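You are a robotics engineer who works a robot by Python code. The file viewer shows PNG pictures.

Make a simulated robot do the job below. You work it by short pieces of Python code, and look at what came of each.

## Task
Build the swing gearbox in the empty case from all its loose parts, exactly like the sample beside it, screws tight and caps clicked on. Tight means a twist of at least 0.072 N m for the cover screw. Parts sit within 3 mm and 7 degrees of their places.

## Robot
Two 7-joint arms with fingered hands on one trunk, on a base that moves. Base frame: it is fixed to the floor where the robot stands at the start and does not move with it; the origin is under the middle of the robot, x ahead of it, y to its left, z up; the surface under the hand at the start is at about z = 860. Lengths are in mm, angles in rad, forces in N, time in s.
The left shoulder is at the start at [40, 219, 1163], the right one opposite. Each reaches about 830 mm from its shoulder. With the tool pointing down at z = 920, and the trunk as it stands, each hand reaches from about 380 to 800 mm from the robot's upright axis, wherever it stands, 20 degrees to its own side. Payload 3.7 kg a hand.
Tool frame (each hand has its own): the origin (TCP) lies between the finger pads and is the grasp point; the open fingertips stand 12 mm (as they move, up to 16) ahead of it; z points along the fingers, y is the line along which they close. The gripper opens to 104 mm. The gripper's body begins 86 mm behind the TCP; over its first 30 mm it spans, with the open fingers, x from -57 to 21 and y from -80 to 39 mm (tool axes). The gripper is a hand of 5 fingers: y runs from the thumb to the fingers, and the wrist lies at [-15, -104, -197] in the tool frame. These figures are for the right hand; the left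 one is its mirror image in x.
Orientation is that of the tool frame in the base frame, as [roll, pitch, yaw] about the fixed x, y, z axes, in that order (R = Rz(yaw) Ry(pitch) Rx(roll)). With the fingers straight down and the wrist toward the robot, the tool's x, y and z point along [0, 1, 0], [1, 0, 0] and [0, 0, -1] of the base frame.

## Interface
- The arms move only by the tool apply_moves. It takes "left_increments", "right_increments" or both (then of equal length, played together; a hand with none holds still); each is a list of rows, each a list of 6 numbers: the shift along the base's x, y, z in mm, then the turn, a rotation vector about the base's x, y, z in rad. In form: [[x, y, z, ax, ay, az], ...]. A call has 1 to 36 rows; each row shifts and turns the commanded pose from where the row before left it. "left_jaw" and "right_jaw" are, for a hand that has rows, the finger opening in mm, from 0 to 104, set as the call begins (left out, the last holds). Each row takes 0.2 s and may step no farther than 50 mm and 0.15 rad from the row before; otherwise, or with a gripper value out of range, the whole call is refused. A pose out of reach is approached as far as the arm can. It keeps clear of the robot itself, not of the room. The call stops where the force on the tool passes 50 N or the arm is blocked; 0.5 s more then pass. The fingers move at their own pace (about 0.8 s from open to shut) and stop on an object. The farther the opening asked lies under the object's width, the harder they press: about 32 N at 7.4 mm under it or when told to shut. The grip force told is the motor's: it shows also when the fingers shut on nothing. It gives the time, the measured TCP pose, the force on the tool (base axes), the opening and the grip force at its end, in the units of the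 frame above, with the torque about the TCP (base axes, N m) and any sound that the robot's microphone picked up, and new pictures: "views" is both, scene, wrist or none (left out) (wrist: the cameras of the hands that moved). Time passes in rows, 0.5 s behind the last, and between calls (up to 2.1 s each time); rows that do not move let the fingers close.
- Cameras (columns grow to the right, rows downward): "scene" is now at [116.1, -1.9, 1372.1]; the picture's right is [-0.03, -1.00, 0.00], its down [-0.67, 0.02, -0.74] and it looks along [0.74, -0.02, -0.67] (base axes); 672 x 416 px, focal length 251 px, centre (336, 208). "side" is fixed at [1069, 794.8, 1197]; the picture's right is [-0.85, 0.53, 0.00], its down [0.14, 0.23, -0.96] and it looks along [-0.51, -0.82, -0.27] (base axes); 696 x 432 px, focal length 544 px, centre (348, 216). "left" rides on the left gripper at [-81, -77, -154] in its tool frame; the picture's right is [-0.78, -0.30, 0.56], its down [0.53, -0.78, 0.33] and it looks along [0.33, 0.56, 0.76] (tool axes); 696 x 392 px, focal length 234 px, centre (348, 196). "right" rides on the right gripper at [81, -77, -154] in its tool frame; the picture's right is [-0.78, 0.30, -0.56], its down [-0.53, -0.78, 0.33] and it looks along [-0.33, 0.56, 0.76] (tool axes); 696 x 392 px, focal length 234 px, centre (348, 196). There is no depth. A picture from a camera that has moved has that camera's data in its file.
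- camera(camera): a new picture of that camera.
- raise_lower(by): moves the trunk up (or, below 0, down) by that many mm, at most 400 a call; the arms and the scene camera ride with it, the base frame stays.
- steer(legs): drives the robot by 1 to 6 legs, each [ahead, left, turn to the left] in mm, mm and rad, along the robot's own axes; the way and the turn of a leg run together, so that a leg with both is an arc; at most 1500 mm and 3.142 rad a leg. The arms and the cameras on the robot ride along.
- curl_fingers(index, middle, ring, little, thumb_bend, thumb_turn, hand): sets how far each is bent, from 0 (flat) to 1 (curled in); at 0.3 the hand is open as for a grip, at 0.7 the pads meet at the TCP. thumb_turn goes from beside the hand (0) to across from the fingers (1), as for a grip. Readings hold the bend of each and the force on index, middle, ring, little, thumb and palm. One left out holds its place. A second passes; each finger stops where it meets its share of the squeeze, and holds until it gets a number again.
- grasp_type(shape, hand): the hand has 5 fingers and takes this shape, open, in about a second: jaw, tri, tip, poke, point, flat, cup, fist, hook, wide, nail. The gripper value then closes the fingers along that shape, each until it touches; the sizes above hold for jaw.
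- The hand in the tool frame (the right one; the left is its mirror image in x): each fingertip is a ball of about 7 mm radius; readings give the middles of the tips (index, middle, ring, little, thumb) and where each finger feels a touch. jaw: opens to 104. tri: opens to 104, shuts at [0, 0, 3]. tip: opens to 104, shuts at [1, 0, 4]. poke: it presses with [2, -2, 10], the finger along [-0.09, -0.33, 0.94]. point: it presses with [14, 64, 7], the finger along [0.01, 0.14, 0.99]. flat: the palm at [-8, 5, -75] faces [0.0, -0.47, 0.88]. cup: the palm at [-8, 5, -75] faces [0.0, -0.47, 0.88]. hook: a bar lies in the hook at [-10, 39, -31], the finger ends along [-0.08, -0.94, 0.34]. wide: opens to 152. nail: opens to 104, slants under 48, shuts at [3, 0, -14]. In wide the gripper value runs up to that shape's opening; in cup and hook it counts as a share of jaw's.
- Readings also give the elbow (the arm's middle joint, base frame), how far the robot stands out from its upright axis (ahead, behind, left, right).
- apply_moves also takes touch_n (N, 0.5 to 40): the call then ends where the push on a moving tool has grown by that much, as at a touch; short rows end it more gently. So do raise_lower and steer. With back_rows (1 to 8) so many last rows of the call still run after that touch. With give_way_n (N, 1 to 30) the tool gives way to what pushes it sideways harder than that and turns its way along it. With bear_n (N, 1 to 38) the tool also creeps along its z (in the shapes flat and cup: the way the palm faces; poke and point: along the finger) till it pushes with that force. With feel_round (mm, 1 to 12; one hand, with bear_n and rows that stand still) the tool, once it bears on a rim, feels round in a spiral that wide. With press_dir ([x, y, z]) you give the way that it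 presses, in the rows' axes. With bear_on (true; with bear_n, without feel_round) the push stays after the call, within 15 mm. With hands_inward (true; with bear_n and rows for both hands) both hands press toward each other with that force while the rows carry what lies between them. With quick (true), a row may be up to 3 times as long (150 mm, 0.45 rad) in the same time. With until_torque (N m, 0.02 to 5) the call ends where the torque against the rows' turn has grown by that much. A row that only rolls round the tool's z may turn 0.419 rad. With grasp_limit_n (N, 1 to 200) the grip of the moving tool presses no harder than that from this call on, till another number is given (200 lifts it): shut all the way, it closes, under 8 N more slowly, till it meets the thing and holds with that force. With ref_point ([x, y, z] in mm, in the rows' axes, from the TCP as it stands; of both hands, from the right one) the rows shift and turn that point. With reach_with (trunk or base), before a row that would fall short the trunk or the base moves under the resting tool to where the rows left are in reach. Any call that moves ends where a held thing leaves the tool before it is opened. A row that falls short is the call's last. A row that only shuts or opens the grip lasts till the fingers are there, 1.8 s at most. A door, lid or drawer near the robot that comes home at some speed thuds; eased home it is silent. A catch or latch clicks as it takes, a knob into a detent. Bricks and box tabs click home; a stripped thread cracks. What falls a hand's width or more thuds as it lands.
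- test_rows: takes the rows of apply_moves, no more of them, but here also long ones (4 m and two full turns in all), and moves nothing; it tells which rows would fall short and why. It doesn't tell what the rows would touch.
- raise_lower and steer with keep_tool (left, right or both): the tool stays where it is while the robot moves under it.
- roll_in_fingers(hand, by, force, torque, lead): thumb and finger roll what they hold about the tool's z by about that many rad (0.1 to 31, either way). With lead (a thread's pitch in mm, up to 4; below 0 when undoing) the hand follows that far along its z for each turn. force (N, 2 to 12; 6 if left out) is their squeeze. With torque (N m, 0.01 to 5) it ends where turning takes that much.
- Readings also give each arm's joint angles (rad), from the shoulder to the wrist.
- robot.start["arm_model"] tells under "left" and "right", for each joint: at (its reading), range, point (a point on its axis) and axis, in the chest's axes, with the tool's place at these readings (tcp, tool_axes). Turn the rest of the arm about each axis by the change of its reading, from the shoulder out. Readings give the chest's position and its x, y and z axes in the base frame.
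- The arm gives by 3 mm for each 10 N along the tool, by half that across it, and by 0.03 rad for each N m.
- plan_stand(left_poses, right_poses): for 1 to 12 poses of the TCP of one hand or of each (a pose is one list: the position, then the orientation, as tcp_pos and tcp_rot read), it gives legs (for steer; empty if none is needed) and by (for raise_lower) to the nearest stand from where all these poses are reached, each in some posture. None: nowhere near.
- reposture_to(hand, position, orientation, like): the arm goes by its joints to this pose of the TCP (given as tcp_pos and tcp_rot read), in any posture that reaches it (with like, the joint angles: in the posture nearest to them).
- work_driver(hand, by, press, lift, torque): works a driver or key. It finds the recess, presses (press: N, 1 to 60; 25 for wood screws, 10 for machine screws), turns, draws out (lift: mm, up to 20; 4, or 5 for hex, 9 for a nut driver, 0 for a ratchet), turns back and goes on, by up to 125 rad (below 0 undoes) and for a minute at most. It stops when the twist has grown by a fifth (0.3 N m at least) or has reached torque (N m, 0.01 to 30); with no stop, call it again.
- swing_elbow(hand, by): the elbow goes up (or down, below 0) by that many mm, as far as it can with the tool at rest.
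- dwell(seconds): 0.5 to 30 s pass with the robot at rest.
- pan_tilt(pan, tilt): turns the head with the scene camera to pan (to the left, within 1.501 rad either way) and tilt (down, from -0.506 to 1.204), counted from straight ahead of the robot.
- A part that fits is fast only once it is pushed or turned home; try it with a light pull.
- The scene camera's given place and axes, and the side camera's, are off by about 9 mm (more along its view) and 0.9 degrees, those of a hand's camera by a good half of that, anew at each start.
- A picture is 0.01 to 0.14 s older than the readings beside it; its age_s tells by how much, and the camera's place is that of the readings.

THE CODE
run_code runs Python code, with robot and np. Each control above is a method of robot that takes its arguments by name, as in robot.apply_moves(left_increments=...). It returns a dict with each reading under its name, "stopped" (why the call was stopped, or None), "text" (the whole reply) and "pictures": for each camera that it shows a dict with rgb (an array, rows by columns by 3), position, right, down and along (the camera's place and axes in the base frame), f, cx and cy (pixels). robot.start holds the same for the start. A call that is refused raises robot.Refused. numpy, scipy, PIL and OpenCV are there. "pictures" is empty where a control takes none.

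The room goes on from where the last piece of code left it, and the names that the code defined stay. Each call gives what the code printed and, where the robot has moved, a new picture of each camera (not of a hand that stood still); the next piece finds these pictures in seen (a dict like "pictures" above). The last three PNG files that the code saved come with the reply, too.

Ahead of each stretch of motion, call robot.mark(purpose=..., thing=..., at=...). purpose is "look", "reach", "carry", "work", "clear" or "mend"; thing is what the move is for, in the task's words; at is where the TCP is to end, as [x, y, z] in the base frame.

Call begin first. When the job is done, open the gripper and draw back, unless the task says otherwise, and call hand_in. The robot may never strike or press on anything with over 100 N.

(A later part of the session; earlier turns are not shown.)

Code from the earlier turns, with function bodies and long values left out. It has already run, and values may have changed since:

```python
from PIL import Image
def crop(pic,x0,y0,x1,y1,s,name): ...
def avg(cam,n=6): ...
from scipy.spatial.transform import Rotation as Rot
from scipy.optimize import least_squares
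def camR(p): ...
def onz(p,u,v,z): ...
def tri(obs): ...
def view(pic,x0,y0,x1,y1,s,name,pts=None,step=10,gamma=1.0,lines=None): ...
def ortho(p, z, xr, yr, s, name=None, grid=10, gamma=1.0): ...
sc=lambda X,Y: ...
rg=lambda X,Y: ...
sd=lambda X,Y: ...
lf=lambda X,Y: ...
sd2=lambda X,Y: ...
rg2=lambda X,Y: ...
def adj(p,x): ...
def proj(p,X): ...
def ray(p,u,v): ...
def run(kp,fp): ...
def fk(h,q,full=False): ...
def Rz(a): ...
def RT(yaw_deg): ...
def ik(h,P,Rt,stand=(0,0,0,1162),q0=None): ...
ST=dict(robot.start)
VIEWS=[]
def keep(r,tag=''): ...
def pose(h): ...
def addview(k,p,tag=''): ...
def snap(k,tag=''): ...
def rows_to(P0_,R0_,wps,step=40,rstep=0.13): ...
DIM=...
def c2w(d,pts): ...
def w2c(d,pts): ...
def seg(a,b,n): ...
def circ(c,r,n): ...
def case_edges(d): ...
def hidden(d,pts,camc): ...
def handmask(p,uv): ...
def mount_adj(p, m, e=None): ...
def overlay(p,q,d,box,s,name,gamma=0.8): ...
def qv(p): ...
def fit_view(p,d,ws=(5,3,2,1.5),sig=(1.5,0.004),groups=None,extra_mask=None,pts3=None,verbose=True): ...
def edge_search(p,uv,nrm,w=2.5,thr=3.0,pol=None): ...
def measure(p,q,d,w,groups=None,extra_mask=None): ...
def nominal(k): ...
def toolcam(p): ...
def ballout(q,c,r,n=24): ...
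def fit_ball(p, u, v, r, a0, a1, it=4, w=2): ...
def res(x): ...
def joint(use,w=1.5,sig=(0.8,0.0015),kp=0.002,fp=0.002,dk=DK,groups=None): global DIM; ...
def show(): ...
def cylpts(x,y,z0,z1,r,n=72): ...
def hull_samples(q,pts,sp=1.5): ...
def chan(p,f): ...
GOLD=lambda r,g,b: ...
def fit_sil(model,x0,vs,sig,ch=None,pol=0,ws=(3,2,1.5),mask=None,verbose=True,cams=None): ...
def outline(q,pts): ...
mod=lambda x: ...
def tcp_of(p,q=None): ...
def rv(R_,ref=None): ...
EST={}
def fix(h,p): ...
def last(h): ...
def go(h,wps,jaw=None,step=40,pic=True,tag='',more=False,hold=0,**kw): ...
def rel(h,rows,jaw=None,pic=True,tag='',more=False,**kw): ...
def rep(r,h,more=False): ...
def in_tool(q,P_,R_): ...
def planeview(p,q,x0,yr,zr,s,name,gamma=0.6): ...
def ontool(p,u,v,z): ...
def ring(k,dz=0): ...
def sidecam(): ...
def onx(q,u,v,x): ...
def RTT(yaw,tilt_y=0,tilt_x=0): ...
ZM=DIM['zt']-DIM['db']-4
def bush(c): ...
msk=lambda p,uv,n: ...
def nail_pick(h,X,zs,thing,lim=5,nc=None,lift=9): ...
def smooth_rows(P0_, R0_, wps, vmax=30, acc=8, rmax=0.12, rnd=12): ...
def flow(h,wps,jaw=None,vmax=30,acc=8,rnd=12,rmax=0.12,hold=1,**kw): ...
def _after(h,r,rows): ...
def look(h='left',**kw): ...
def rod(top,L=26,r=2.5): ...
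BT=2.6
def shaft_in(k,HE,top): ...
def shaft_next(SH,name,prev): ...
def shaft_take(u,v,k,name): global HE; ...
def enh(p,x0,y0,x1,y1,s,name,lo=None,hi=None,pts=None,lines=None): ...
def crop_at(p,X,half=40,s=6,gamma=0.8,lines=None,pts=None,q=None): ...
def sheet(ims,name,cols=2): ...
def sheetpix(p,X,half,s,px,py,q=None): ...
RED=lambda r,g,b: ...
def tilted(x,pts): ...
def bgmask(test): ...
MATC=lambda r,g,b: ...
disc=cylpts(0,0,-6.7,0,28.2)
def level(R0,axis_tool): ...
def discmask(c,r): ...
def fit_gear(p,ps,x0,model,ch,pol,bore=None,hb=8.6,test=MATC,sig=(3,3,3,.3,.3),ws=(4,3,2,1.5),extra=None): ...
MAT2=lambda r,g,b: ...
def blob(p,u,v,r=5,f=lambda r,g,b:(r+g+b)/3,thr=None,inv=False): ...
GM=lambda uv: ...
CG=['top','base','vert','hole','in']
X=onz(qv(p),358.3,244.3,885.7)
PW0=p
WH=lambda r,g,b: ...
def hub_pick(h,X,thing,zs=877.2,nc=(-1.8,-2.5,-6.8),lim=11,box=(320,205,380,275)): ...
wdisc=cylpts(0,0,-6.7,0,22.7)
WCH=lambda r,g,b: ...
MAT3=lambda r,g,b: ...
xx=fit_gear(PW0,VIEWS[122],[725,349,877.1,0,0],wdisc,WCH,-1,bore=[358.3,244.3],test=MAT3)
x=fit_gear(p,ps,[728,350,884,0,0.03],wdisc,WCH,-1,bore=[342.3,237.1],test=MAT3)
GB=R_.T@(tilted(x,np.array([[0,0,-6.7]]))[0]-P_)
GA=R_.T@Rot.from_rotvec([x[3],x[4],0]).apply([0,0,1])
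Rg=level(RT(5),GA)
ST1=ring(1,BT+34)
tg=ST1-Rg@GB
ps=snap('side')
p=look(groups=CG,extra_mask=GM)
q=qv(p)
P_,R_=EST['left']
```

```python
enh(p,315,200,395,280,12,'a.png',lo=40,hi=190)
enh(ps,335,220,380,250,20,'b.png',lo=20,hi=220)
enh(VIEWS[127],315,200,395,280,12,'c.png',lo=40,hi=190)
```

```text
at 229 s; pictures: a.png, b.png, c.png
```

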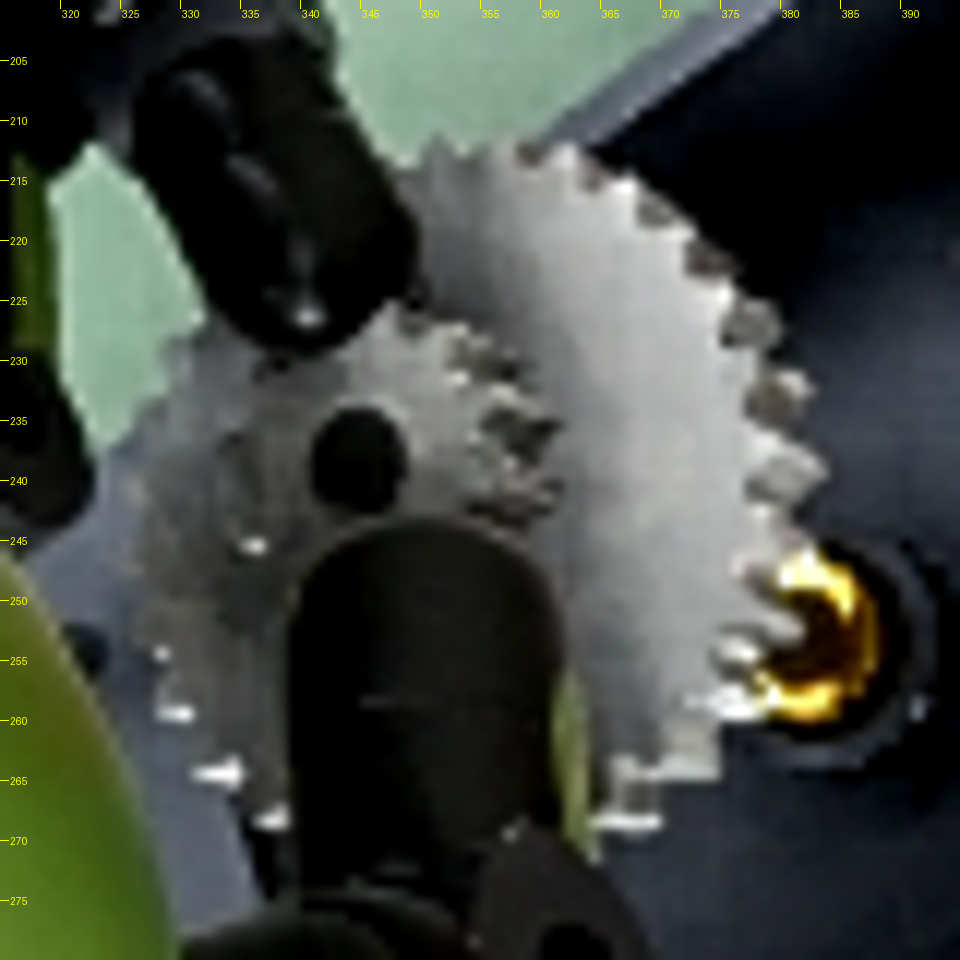

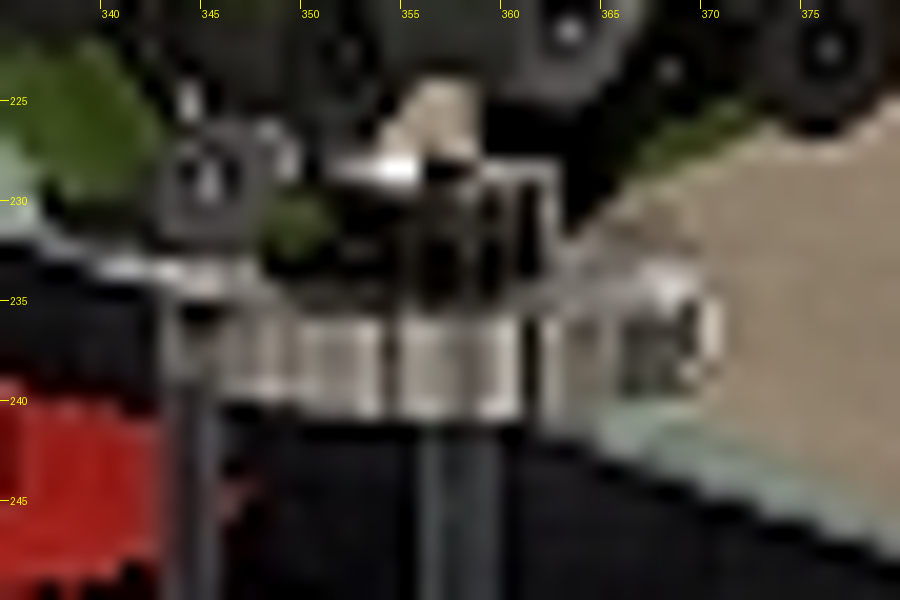

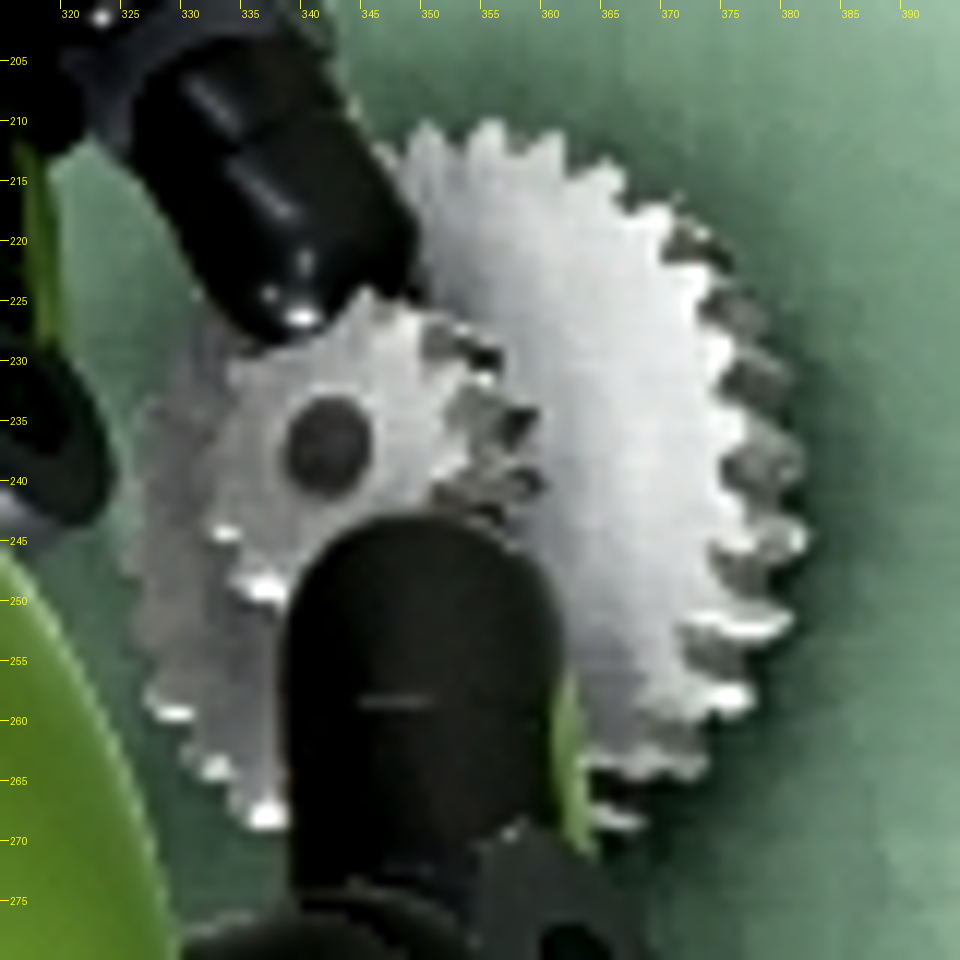

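```python
p0=VIEWS[127]; P0_,R0_=tcp_of(p0); q0=qv(p0); Rx_=Rot.from_rotvec([x[3],x[4],0]).as_matrix(); nrm=Rx_[:,2]
cor=[((342.3,237.1),(344.8,238.3),8.6),((355.8,210.5),(356.8,211.7),0),((381.3,244.8),(382.8,245.3),-6),((329.5,259.5),(329.8,259.5),0),((337.3,268.2),(337.7,268.4),0),((333,244.5),(335.9,245.5),8.6),((376,235.7),(377.8,236.6),0)]
pts=[]
for a,b,h in cor:
    dd=ray(q0,*a); t=((x[:3]+nrm*h-q0['position'])@nrm)/(dd@nrm); pts.append(R0_.T@(q0['position']+t*dd-P0_))
pts=np.array(pts); tc=toolcam(p); c0=np.array([-1,-1,-11.])
f=lambda y,X:Rot.from_rotvec(y[3:]).apply(X-c0)+c0+y[:3]
o=least_squares(lambda y:np.r_[((proj(tc,f(y,pts))-np.array([c[1] for c in cor]))/0.3).ravel(),y[:3]/[1,0.7,2],y[3:]/0.08],np.zeros(6)); print(o.x[:3],np.degrees(o.x[3:]))
GB2=f(o.x,GB); GA2=Rot.from_rotvec(o.x[3:]).apply(GA); print(GB2,GA2)
tgt=ST1+[0,0.3,0]; d=tgt-(P_+R_@GB2); R2=level(R_,GA2); w=Rot.from_matrix(R2@R_.T).as_rotvec()*0.7; print(d,np.degrees(w))
robot.mark(purpose='work',thing='white gear',at=(P_+d-[0,0,19]).round().tolist())
rows=[[d[0]+0.3,d[1]-0.3,d[2]+2.5,*w],[0,0,-1.5],[0,0,-1.5],[0,0,-1.5],[0,0,-2],[0,0,-3],[0,0,-4],[0,-.5,-4],[0,-.5,-4.5]]
r=rel('left',rows,touch_n=2.5,tag='white on shaft')
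p=look(groups=CG,extra_mask=GM); q=qv(p); P_,R_=EST['left']; print(ST1-(P_+R_@GB2))
view(p,300,180,420,300,8,'a.png',gamma=0.7); view(snap('side'),315,195,395,265,12,'c.png',gamma=0.8)
```

```text
[0.38 0.31 3.29] [-3.5   5.42 -0.54]
[0.29 0.72 4.44] [-0.09 -0.03 -1.  ]
[-2.44 -2.2  -4.62] [-4.01  2.03  0.  ]
left t 231.6 stop None tcp [595.8  59.6 898.6] rot [-3.58  0.51  4.97] F [-0.1, -0.7, -0.2] M [0.0, 0.0, 0.04] gap 11.1 grip 11.0 ff [9.4, 0.0, 0.1, 0.0, 10.3, 0.0] tips [-2.5, 11.5, -13.4] [-1.3, -15.1, -14.8]
  extra {'left_touch': [[0.0, 7.4, -8.0], None, None, None, [0.5, -8.9, -9.5]]}
   est [595.93  58.79 900.02] [-3.52  0.47  4.97] cmd [595.91  58.33 901.42]
view 131 left n 155 med 0.15 e [-0.76 -0.23 -0.48] [-0.42 -0.33 -2.44]
fix left [595.56  58.16 899.08] [-3.58  0.46  4.85]
[ 0.21  1.49 21.88]
at 232 s; pictures: scene, left, side, a.png, c.png
```

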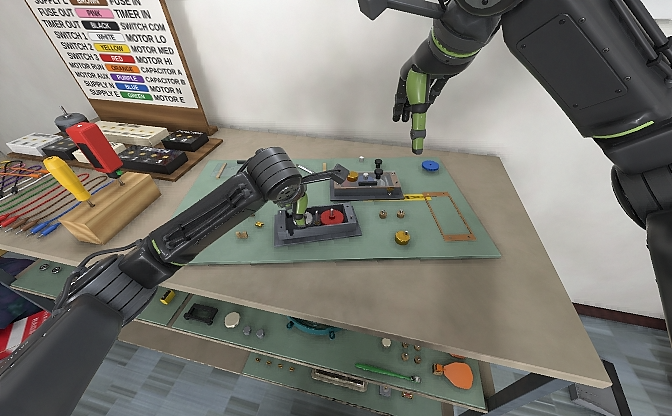

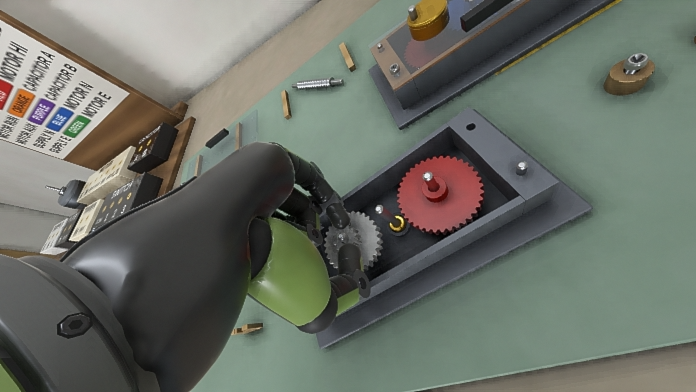

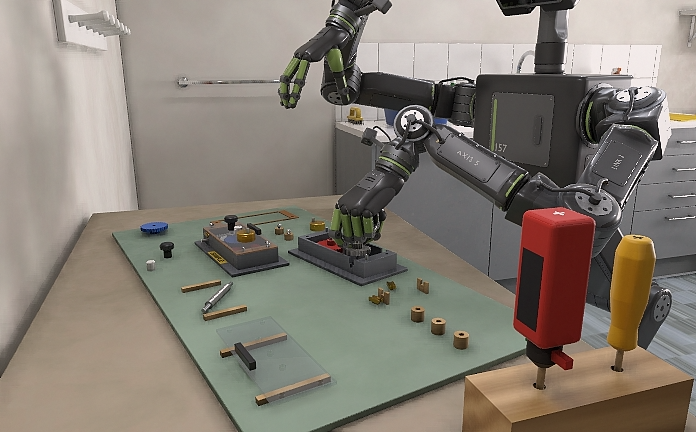

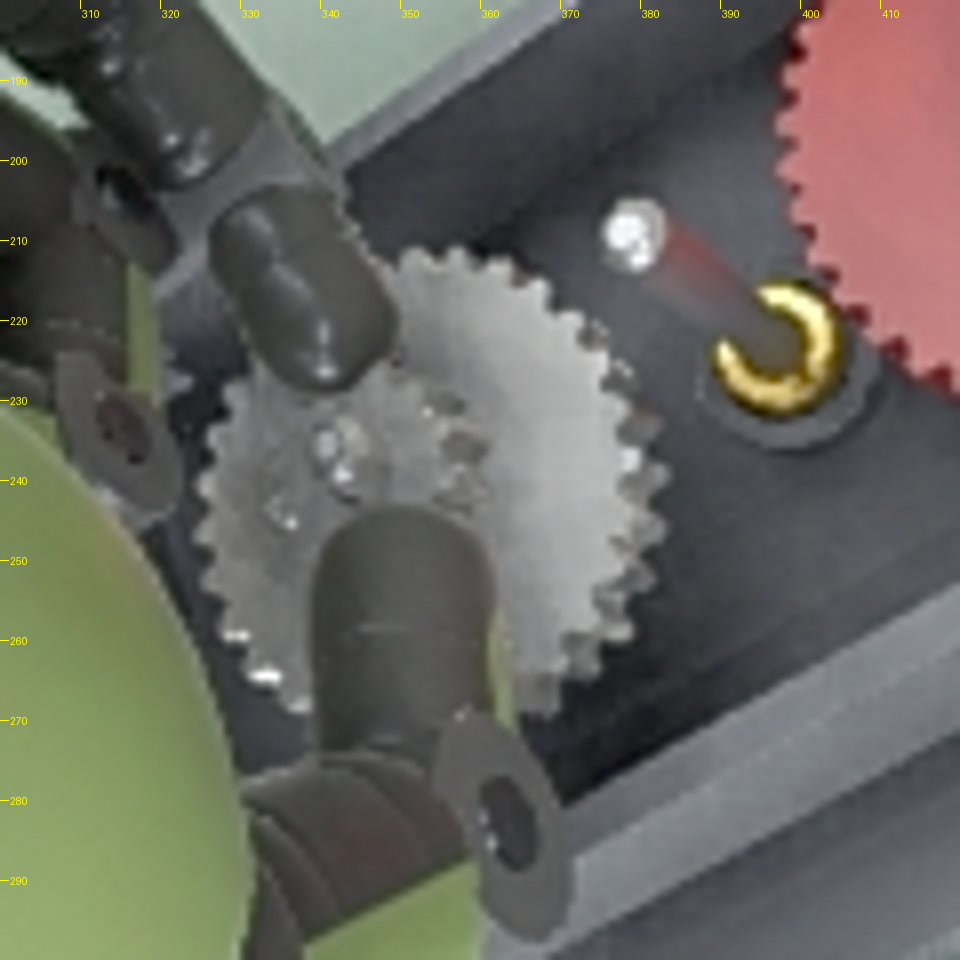

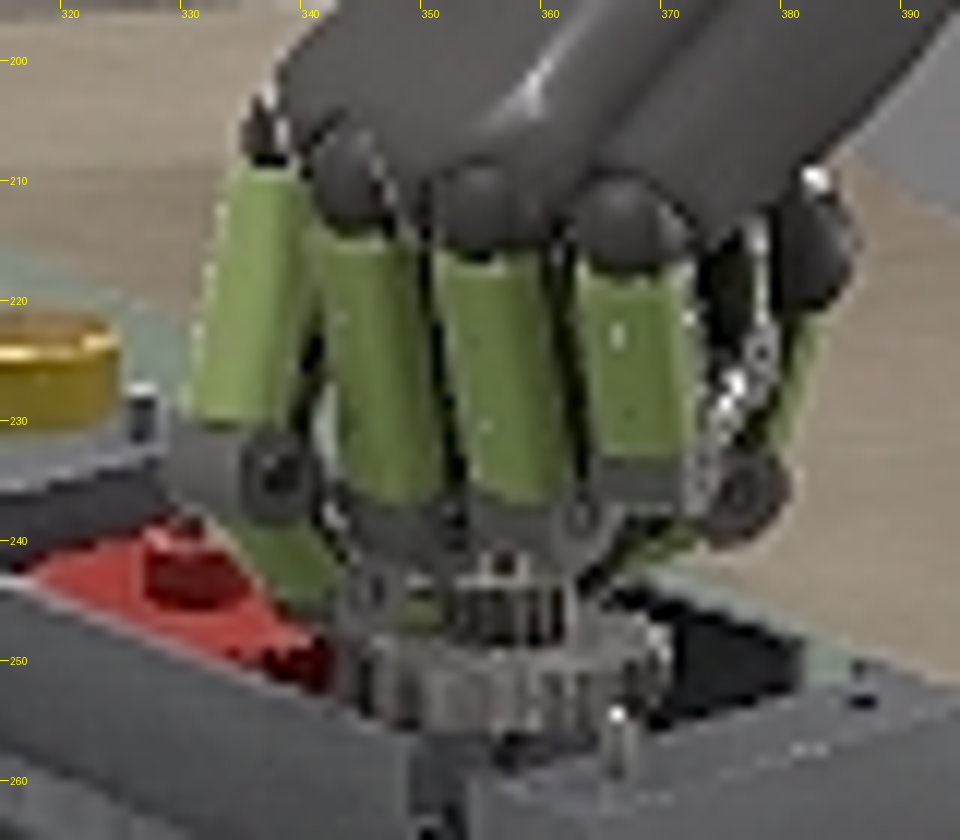

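```python
P_,R_=EST['left']
robot.mark(purpose='clear',thing='white gear',at=(P_+[-25,30,75]).round().tolist())
rows=[[0,0.5,0,0,0,0],[0]*6,[0]*6,[0,0,3,0,0,0]]+smooth_rows(P_+[0,0.5,3],R_,[(P_+[0,0,35],None),(P_+[-25,30,75],RT(5))],vmax=22,acc=8)+[[0]*6]
r=rel('left',rows,jaw=27,grasp_limit_n=20,tag='white released')
p=look(groups=CG); q=qv(p)
L=[outline(q,disc+ring(3,BT+6.7)),proj(q,circ(ring(3,BT+15.3),7.4,40)[0]),outline(q,wdisc+ring(1,BT+6.7)),proj(q,circ(ring(1,BT+15.3),9,40)[0])]
u,v=proj(q,ring(2,10))[0].astype(int); view(p,u-70,v-60,u+70,v+60,8,'a.png',gamma=0.8,lines=L)
ps=snap('side'); q=sidecam(); view(ps,305,215,385,275,12,'c.png',gamma=0.8,lines=[outline(q,cylpts(*ring(3)[:2],889.2,897.8,7.4)),outline(q,cylpts(*ring(1)[:2],889.2,897.8,9))])
```

```text
left t 234.9 stop None tcp [570.4  89.6 975.1] rot [ 0.29 -0.02  5.  ] F [0.5, 0.3, 0.6] M [0.0, 0.01, -0.02] gap 28.1 grip 0.0 ff [0.0, 0.0, 0.0, 0.0, 0.0, 0.0] tips [-2.0, 21.0, -14.1] [-2.7, -21.0, -15.3]
   est [570.21  88.35 974.69] [ 0.13 -0.02  5.05] cmd [570.56  88.16 974.08]
view 133 left n 189 med 0.14 e [ 0.05  0.65 -0.46] [ 1.74 -0.07 -3.96]
fix left [569.93  88.01 974.77] [ 0.26 -0.04  4.95]
at 235 s; pictures: scene, left, side, a.png, c.png
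```

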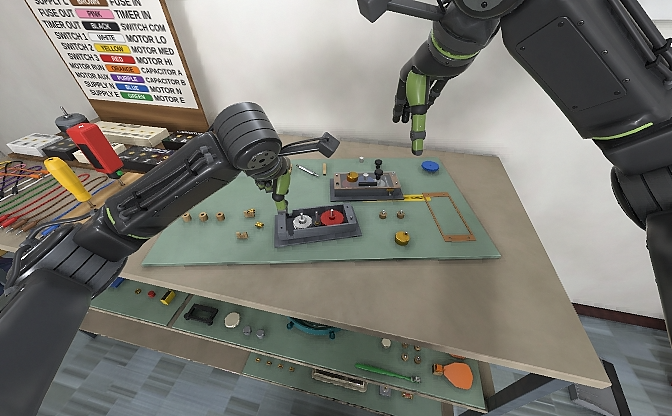

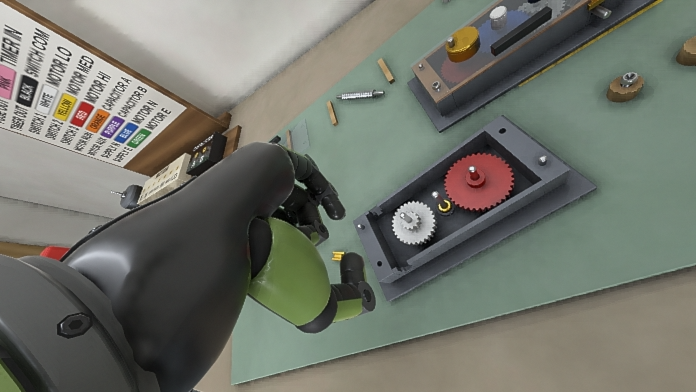

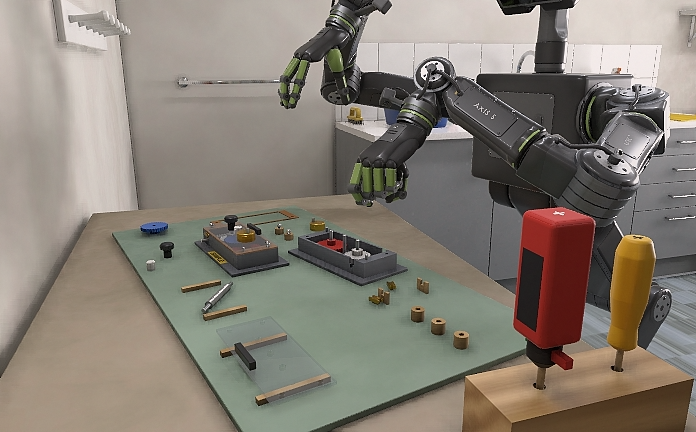

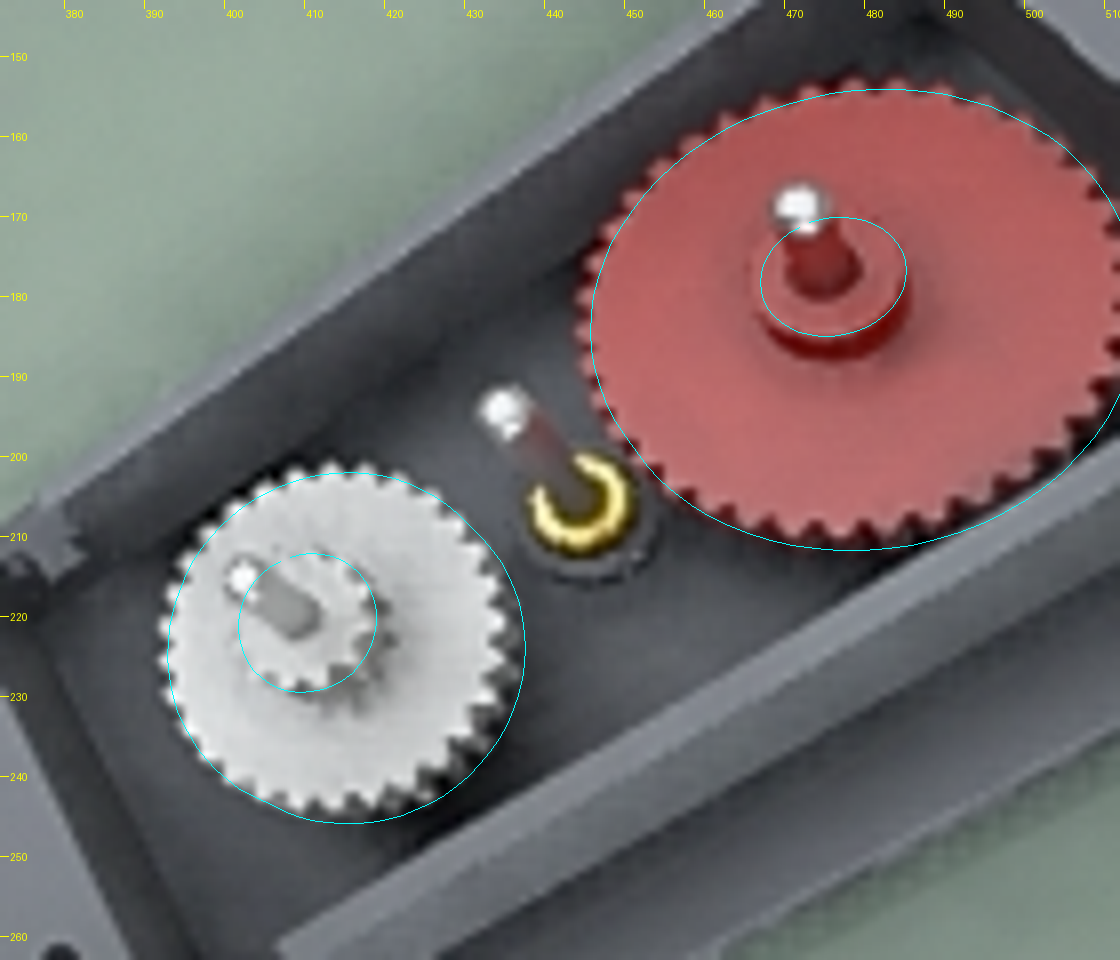

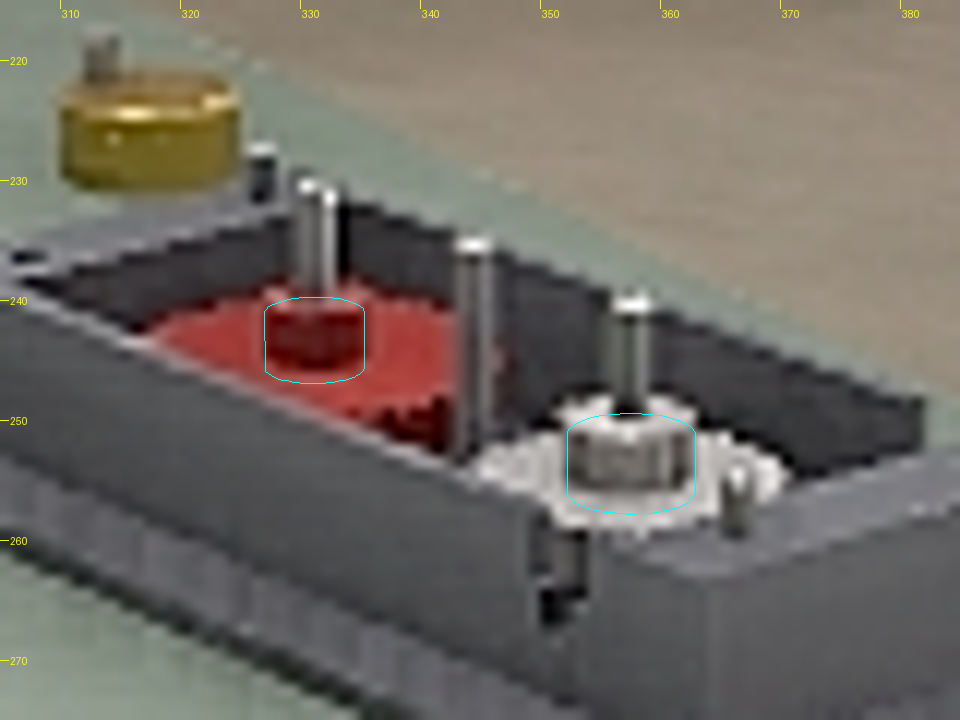

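```python
vs=[VIEWS[i] for i in (123,129,131,133)]
NOTHAND=lambda p,uv,n: handmask(p,uv)|(n[:,0]*0.5+n[:,1]*0.85>0.0)
xr=fit_sil(lambda x:circ([x[0],x[1],x[2]],28.2,72)[0],[*ring(3)[:2],890],vs,[2,2,3],ch=RED,pol=-1,mask=NOTHAND)
obs=[]
for i,(u,v) in zip((123,133),((374.3,248.3),(475,177))): obs.append((qv(VIEWS[i]),u,v))
print(tri(obs))
sheet([crop_at(VIEWS[i],[743,-70,895],70,4,gamma=0.8) for i in (112,114,129,121)],'a.png')
```

```text
[606.98 -11.06 890.49] n 255 med px 0.29
(array([606.52, -11.07, 899.97]), [[0.0, 0.0], [-0.0, -0.0]])
at 235 s; pictures: _t.png, a.png
```

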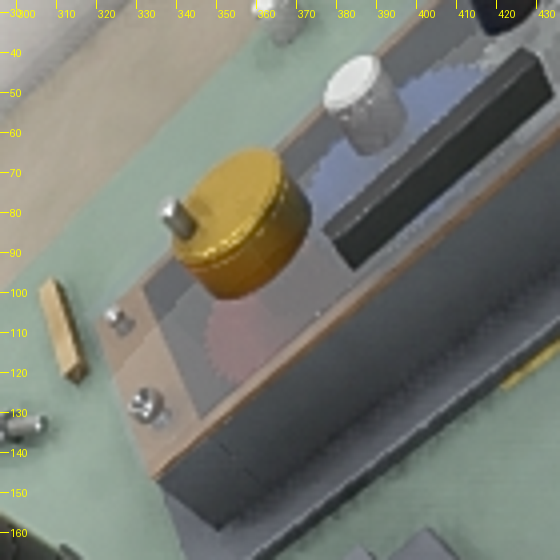

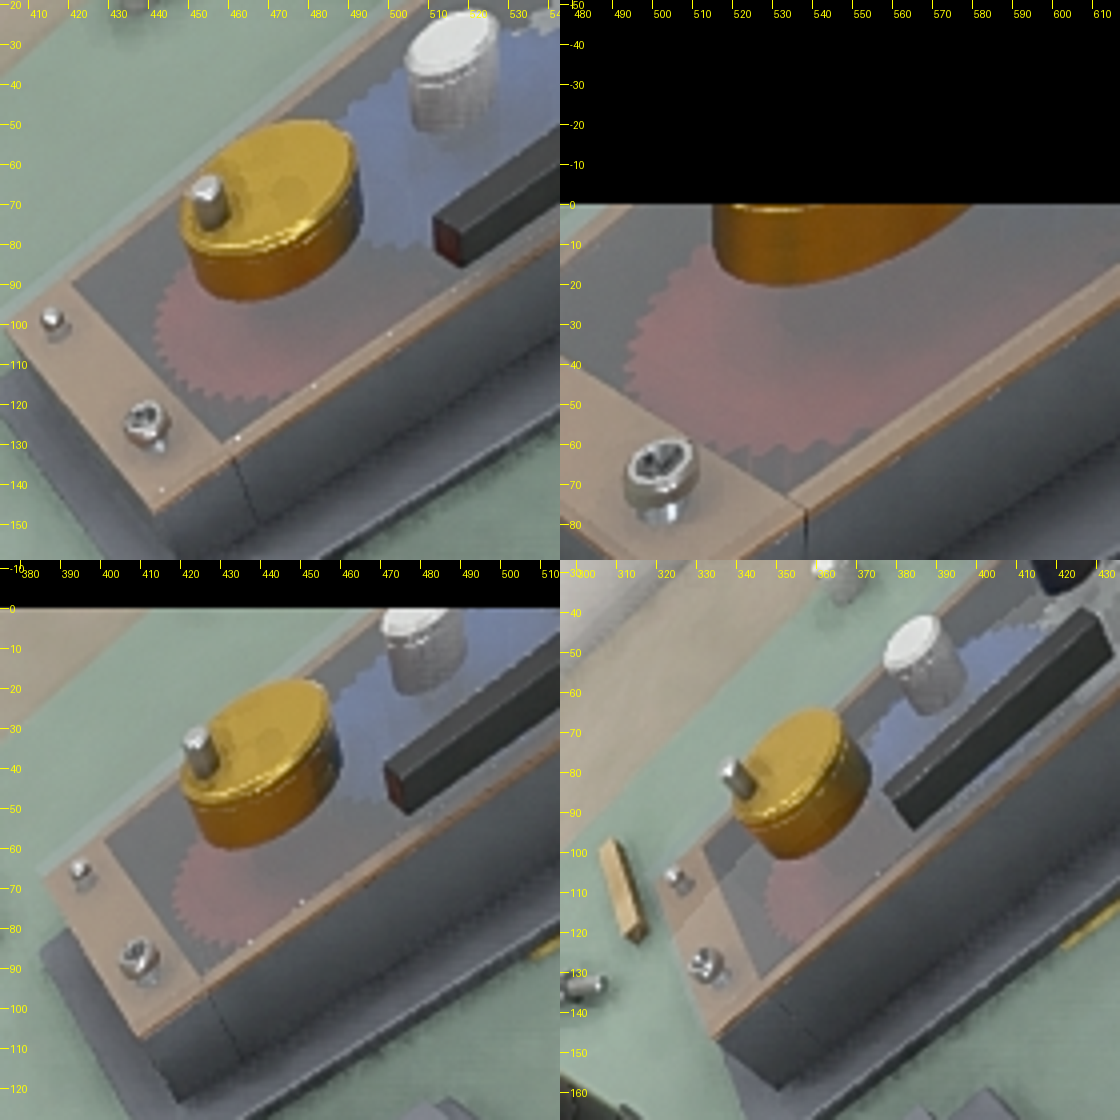

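```python
print(DIM)
DS=dict(DIM); DS.update(cx=743,cy=-112,th=np.pi)
def fit_case(d0,vs,groups,ws=(8,5,3,2,1.5)):
    d=dict(d0)
    for w in ws:
        M=[]
        for p in vs:
            q=qv(p); I,uv,nr=measure(p,q,d,w,groups); M.append((q,I,uv,nr))
        def res(x):
            dd=dict(d); dd.update(cx=x[0],cy=x[1],th=x[2]); pts=c2w(dd,case_edges(dd)[0]); R_=[]
            for q,I,uv,nr in M:
                r=((proj(q,pts[I])-uv)*nr).sum(1)/0.4; R_.append(np.sign(r)*np.sqrt(2*np.log1p(r**2/2/(w/1.5)**2))*(w/1.5))
            return np.concatenate(R_)
        o=least_squares(res,[d['cx'],d['cy'],d['th']],x_scale=[1,1,.01]); d.update(cx=o.x[0],cy=o.x[1],th=o.x[2])
    print(o.x,len(o.fun),np.median(np.abs(o.fun))*0.4); return d
X1=onz(qv(VIEWS[112]),446,181,870.6); print(X1)
DS=fit_case(DS,[VIEWS[i] for i in (112,119,121,123,129,133,114)],['base','vert'])
overlay(VIEWS[119],qv(VIEWS[119]),DS,(310,0,570,200),4,'a.png')
overlay(VIEWS[112],qv(VIEWS[112]),DS,(390,0,690,200),4,'b.png')
```

```text
{'cx': np.float64(601.0536169141888), 'cy': np.float64(27.02048865344462), 'th': np.float64(0.1403901953313393), 'zt': np.float64(900.9947952337942), 'hw': np.float64(36.94909729192958), 'hl': np.float64(90.1028469621514), 'ihw': np.float64(33.065695904913056), 'ihl': np.float64(72.21108228699676), 'bw': np.float64(51.95297777734653), 'bl': np.float64(101.97257732193246), 'db': np.float64(26.62361921068815), 'dr': np.float64(21.081784033197614), 'r1': np.float64(33.021777758831675), 'r2': np.float64(-2.034331648125915), 'r3': np.float64(-39.07401637146323), 'ro': np.float64(9.350576397691272), 'ha': np.float64(22.01990824106054), 'hb': np.float64(81.06927806331159), 'hr': np.float64(2.70511869399114), 'df': 26.0}
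[693.74  -8.03 870.6 ]
[ 741.85 -110.11    3.12] 341 0.4793775487781615
at 235 s; pictures: a.png, b.png
```

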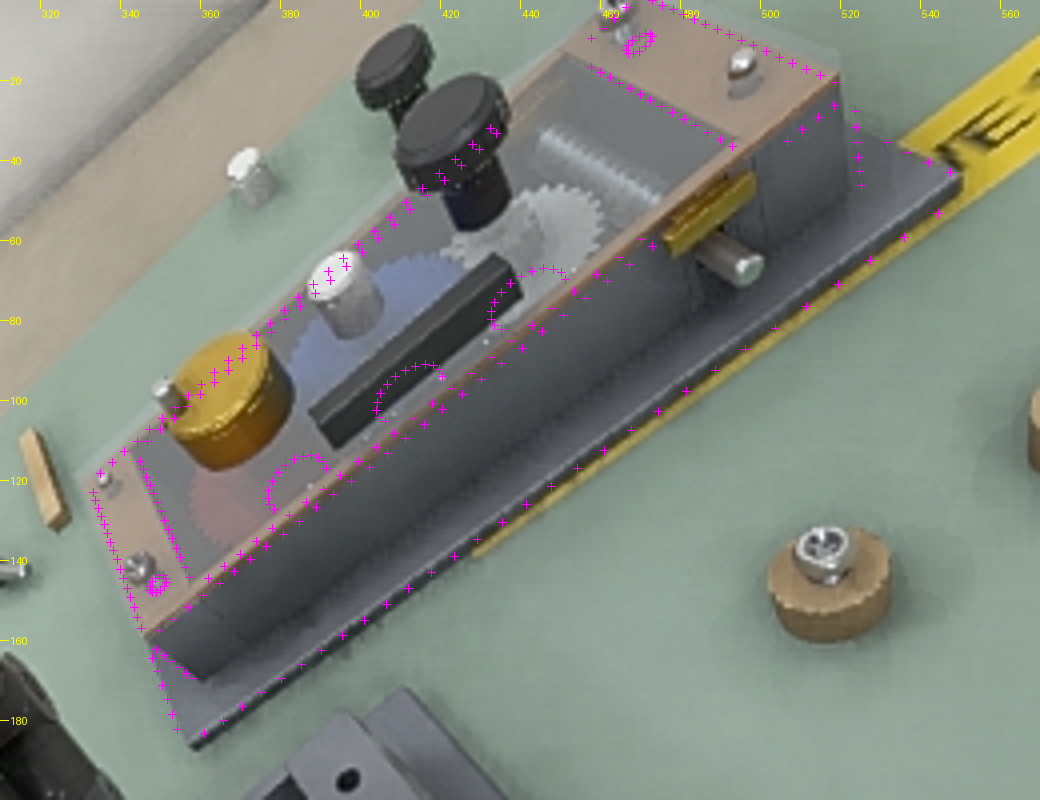

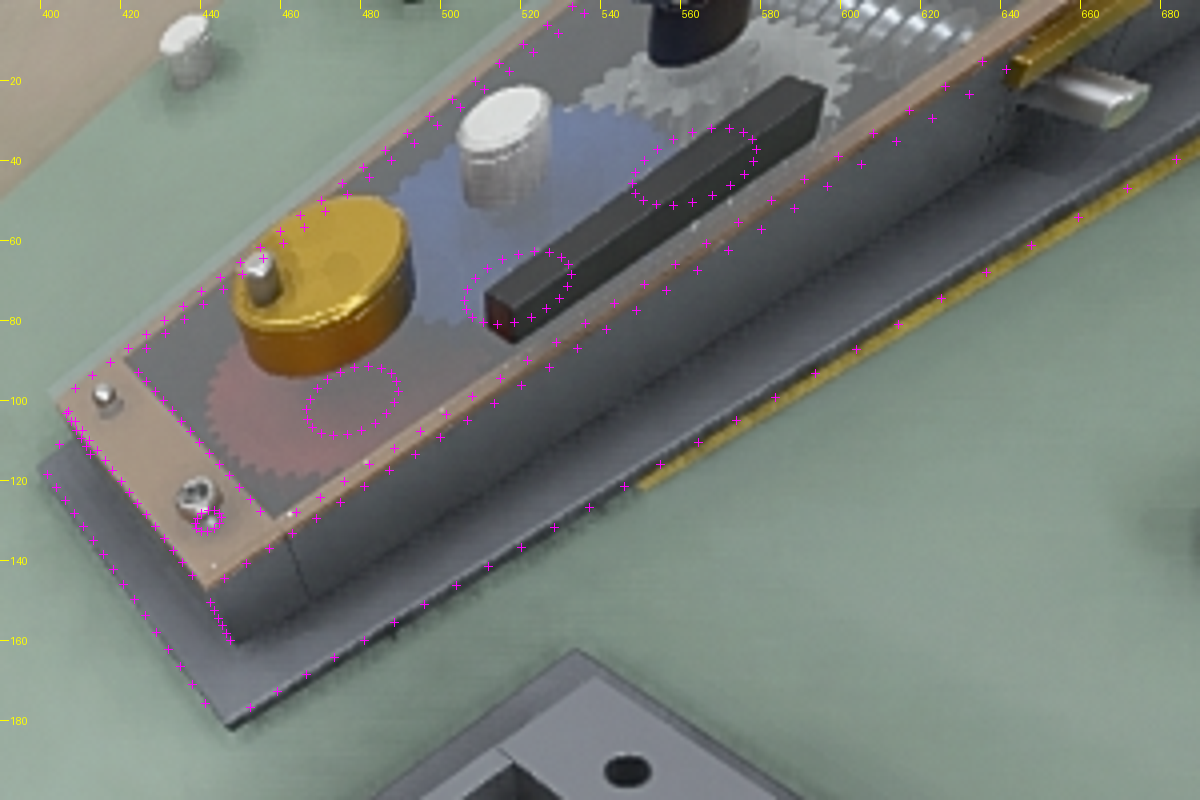

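```python
A=onz(qv(VIEWS[119]),550,43.5,874.4); B=onz(qv(VIEWS[119]),357.7,185.8,874.4); print(A,B,np.linalg.norm(A-B))
th=np.arctan2(*(A-B)[1::-1])-np.pi/2; c=(A+B)/2-52*np.array([np.cos(th),np.sin(th),0]); DS.update(cx=c[0],cy=c[1],th=th); print(c,th)
DS=fit_case(DS,[VIEWS[i] for i in (112,119,121,123,129,133,114)],['base','vert'],ws=(2,1.5))
rs=c2w(DS,np.array([[0,DS['r3'],0],[0,DS['r2'],0],[0,DS['r1'],0]]))
ims=[]
for i in (112,114,119,129):
    q=qv(VIEWS[i]); L=[proj(q,circ([*rs[0][:2],890.5],28.4,73)[0]),proj(q,circ([*rs[1][:2],900],27.5,73)[0]),proj(q,circ([*rs[2][:2],890.5],22.8,73)[0])]
    ims.append(crop_at(VIEWS[i],[743,-85,895],70,4.5,gamma=0.8,lines=L))
sheet(ims,'a.png')
```

```text
[ 693.14 -211.63  874.4 ] [691.74  -9.56 874.4 ] 202.069901933504
[ 744.44 -110.23  874.4 ] -3.134639908542322
[ 743.76 -109.67   -3.14] 354 0.16198321883710606
at 235 s; pictures: _t.png, a.png
```

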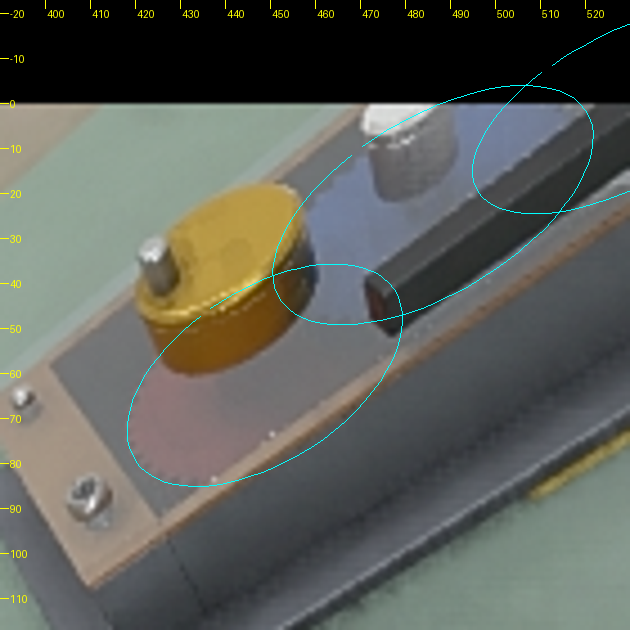

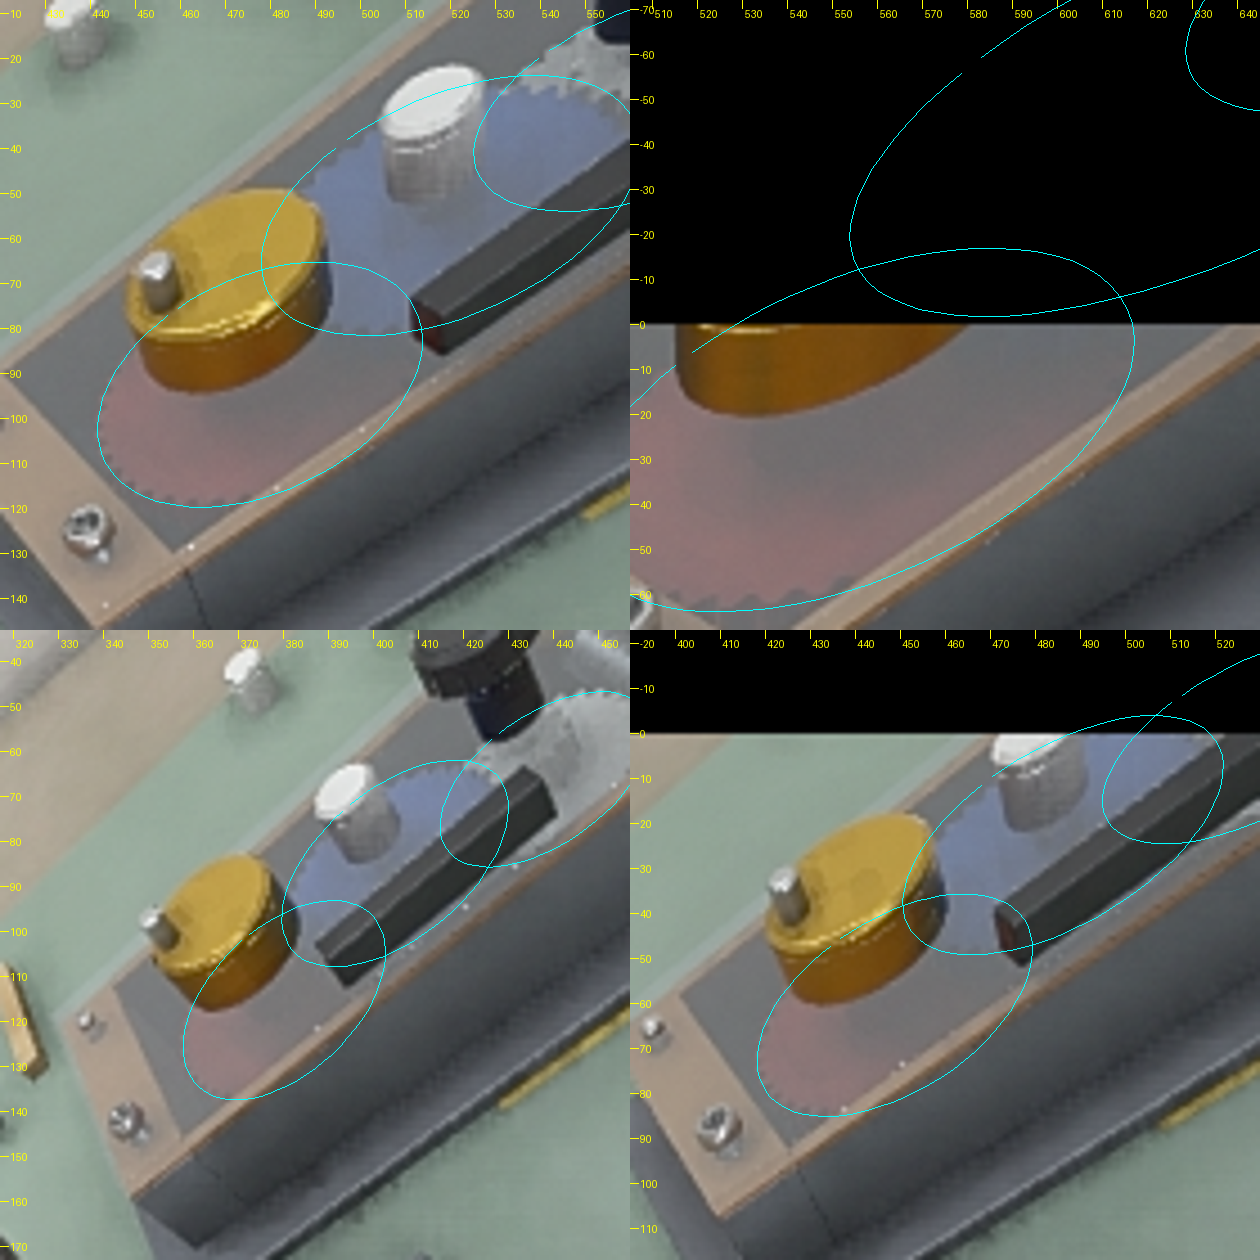

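```python
ps=VIEWS[134]; print(ps['cam']); pr=snap('right'); sc=snap('scene')
fit_view(pr,DIM,groups=CG); 
view(ps,125,205,245,285,9,'a.png',gamma=0.8)
view(pr,0,0,696,392,1.6,'b.png',gamma=0.8,step=50)
qr=ST['right_joint angles']
for st in [(54,-3,20,1102),(54,-3,30,1102),(54,-3,38,1102)]:
    print(st)
    for nm,P,yaws in [('blue',[845,-333,886],(-30,-15,0,15)),('ring2',[601,25,900],(58,-42)),('gasket',[635,-313,865],(0,90,-90)),('wcap',[899,-119,880],(0,15))]:
        print('  ',nm,[(y,round(ik('right',P,RT(y),st,qr)[0],1),round(ik('right',P,RT(y),st,qr)[1][3],2)) for y in yaws])
```

```text
side
view 135 right n 273 med 0.17 e [-0.71 -1.21 -1.47] [ 1.95  3.45 -0.42]
(54, -3, 20, 1102)
   blue [(-30, np.float64(0.0), np.float64(0.65)), (-15, np.float64(0.0), np.float64(0.67)), (0, np.float64(0.0), np.float64(0.58)), (15, np.float64(0.0), np.float64(0.24))]
   ring2 [(58, np.float64(0.0), np.float64(1.79)), (-42, np.float64(0.0), np.float64(1.63))]
   gasket [(0, np.float64(0.0), np.float64(1.89)), (90, np.float64(0.0), np.float64(1.14)), (-90, np.float64(0.0), np.float64(1.58))]
   wcap [(0, np.float64(19.3), np.float64(0.2)), (15, np.float64(23.7), np.float64(0.2))]
(54, -3, 30, 1102)
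   blue [(-30, np.float64(0.0), np.float64(0.93)), (-15, np.float64(0.0), np.float64(0.93)), (0, np.float64(0.0), np.float64(0.86)), (15, np.float64(0.0), np.float64(0.7))]
   ring2 [(58, np.float64(0.0), np.float64(1.95)), (-42, np.float64(0.0), np.float64(1.81))]
   gasket [(0, np.float64(0.0), np.float64(1.98)), (90, np.float64(0.0), np.float64(1.26)), (-90, np.float64(0.0), np.float64(1.73))]
   wcap [(0, np.float64(0.0), np.float64(0.51)), (15, np.float64(0.0), np.float64(0.39))]
(54, -3, 38, 1102)
   blue [(-30, np.float64(0.0), np.float64(1.06)), (-15, np.float64(0.0), np.float64(1.05)), (0, np.float64(0.0), np.float64(0.98)), (15, np.float64(0.0), np.float64(0.84))]
   ring2 [(58, np.float64(0.0), np.float64(2.06)), (-42, np.float64(0.0), np.float64(1.94))]
   gasket [(0, np.float64(0.0), np.float64(2.02)), (90, np.float64(0.0), np.float64(1.32)), (-90, np.float64(0.0), np.float64(1.82))]
   wcap [(0, np.float64(0.0), np.float64(0.81)), (15, np.float64(0.0), np.float64(0.73))]
at 235 s; pictures: a.png, b.png
```

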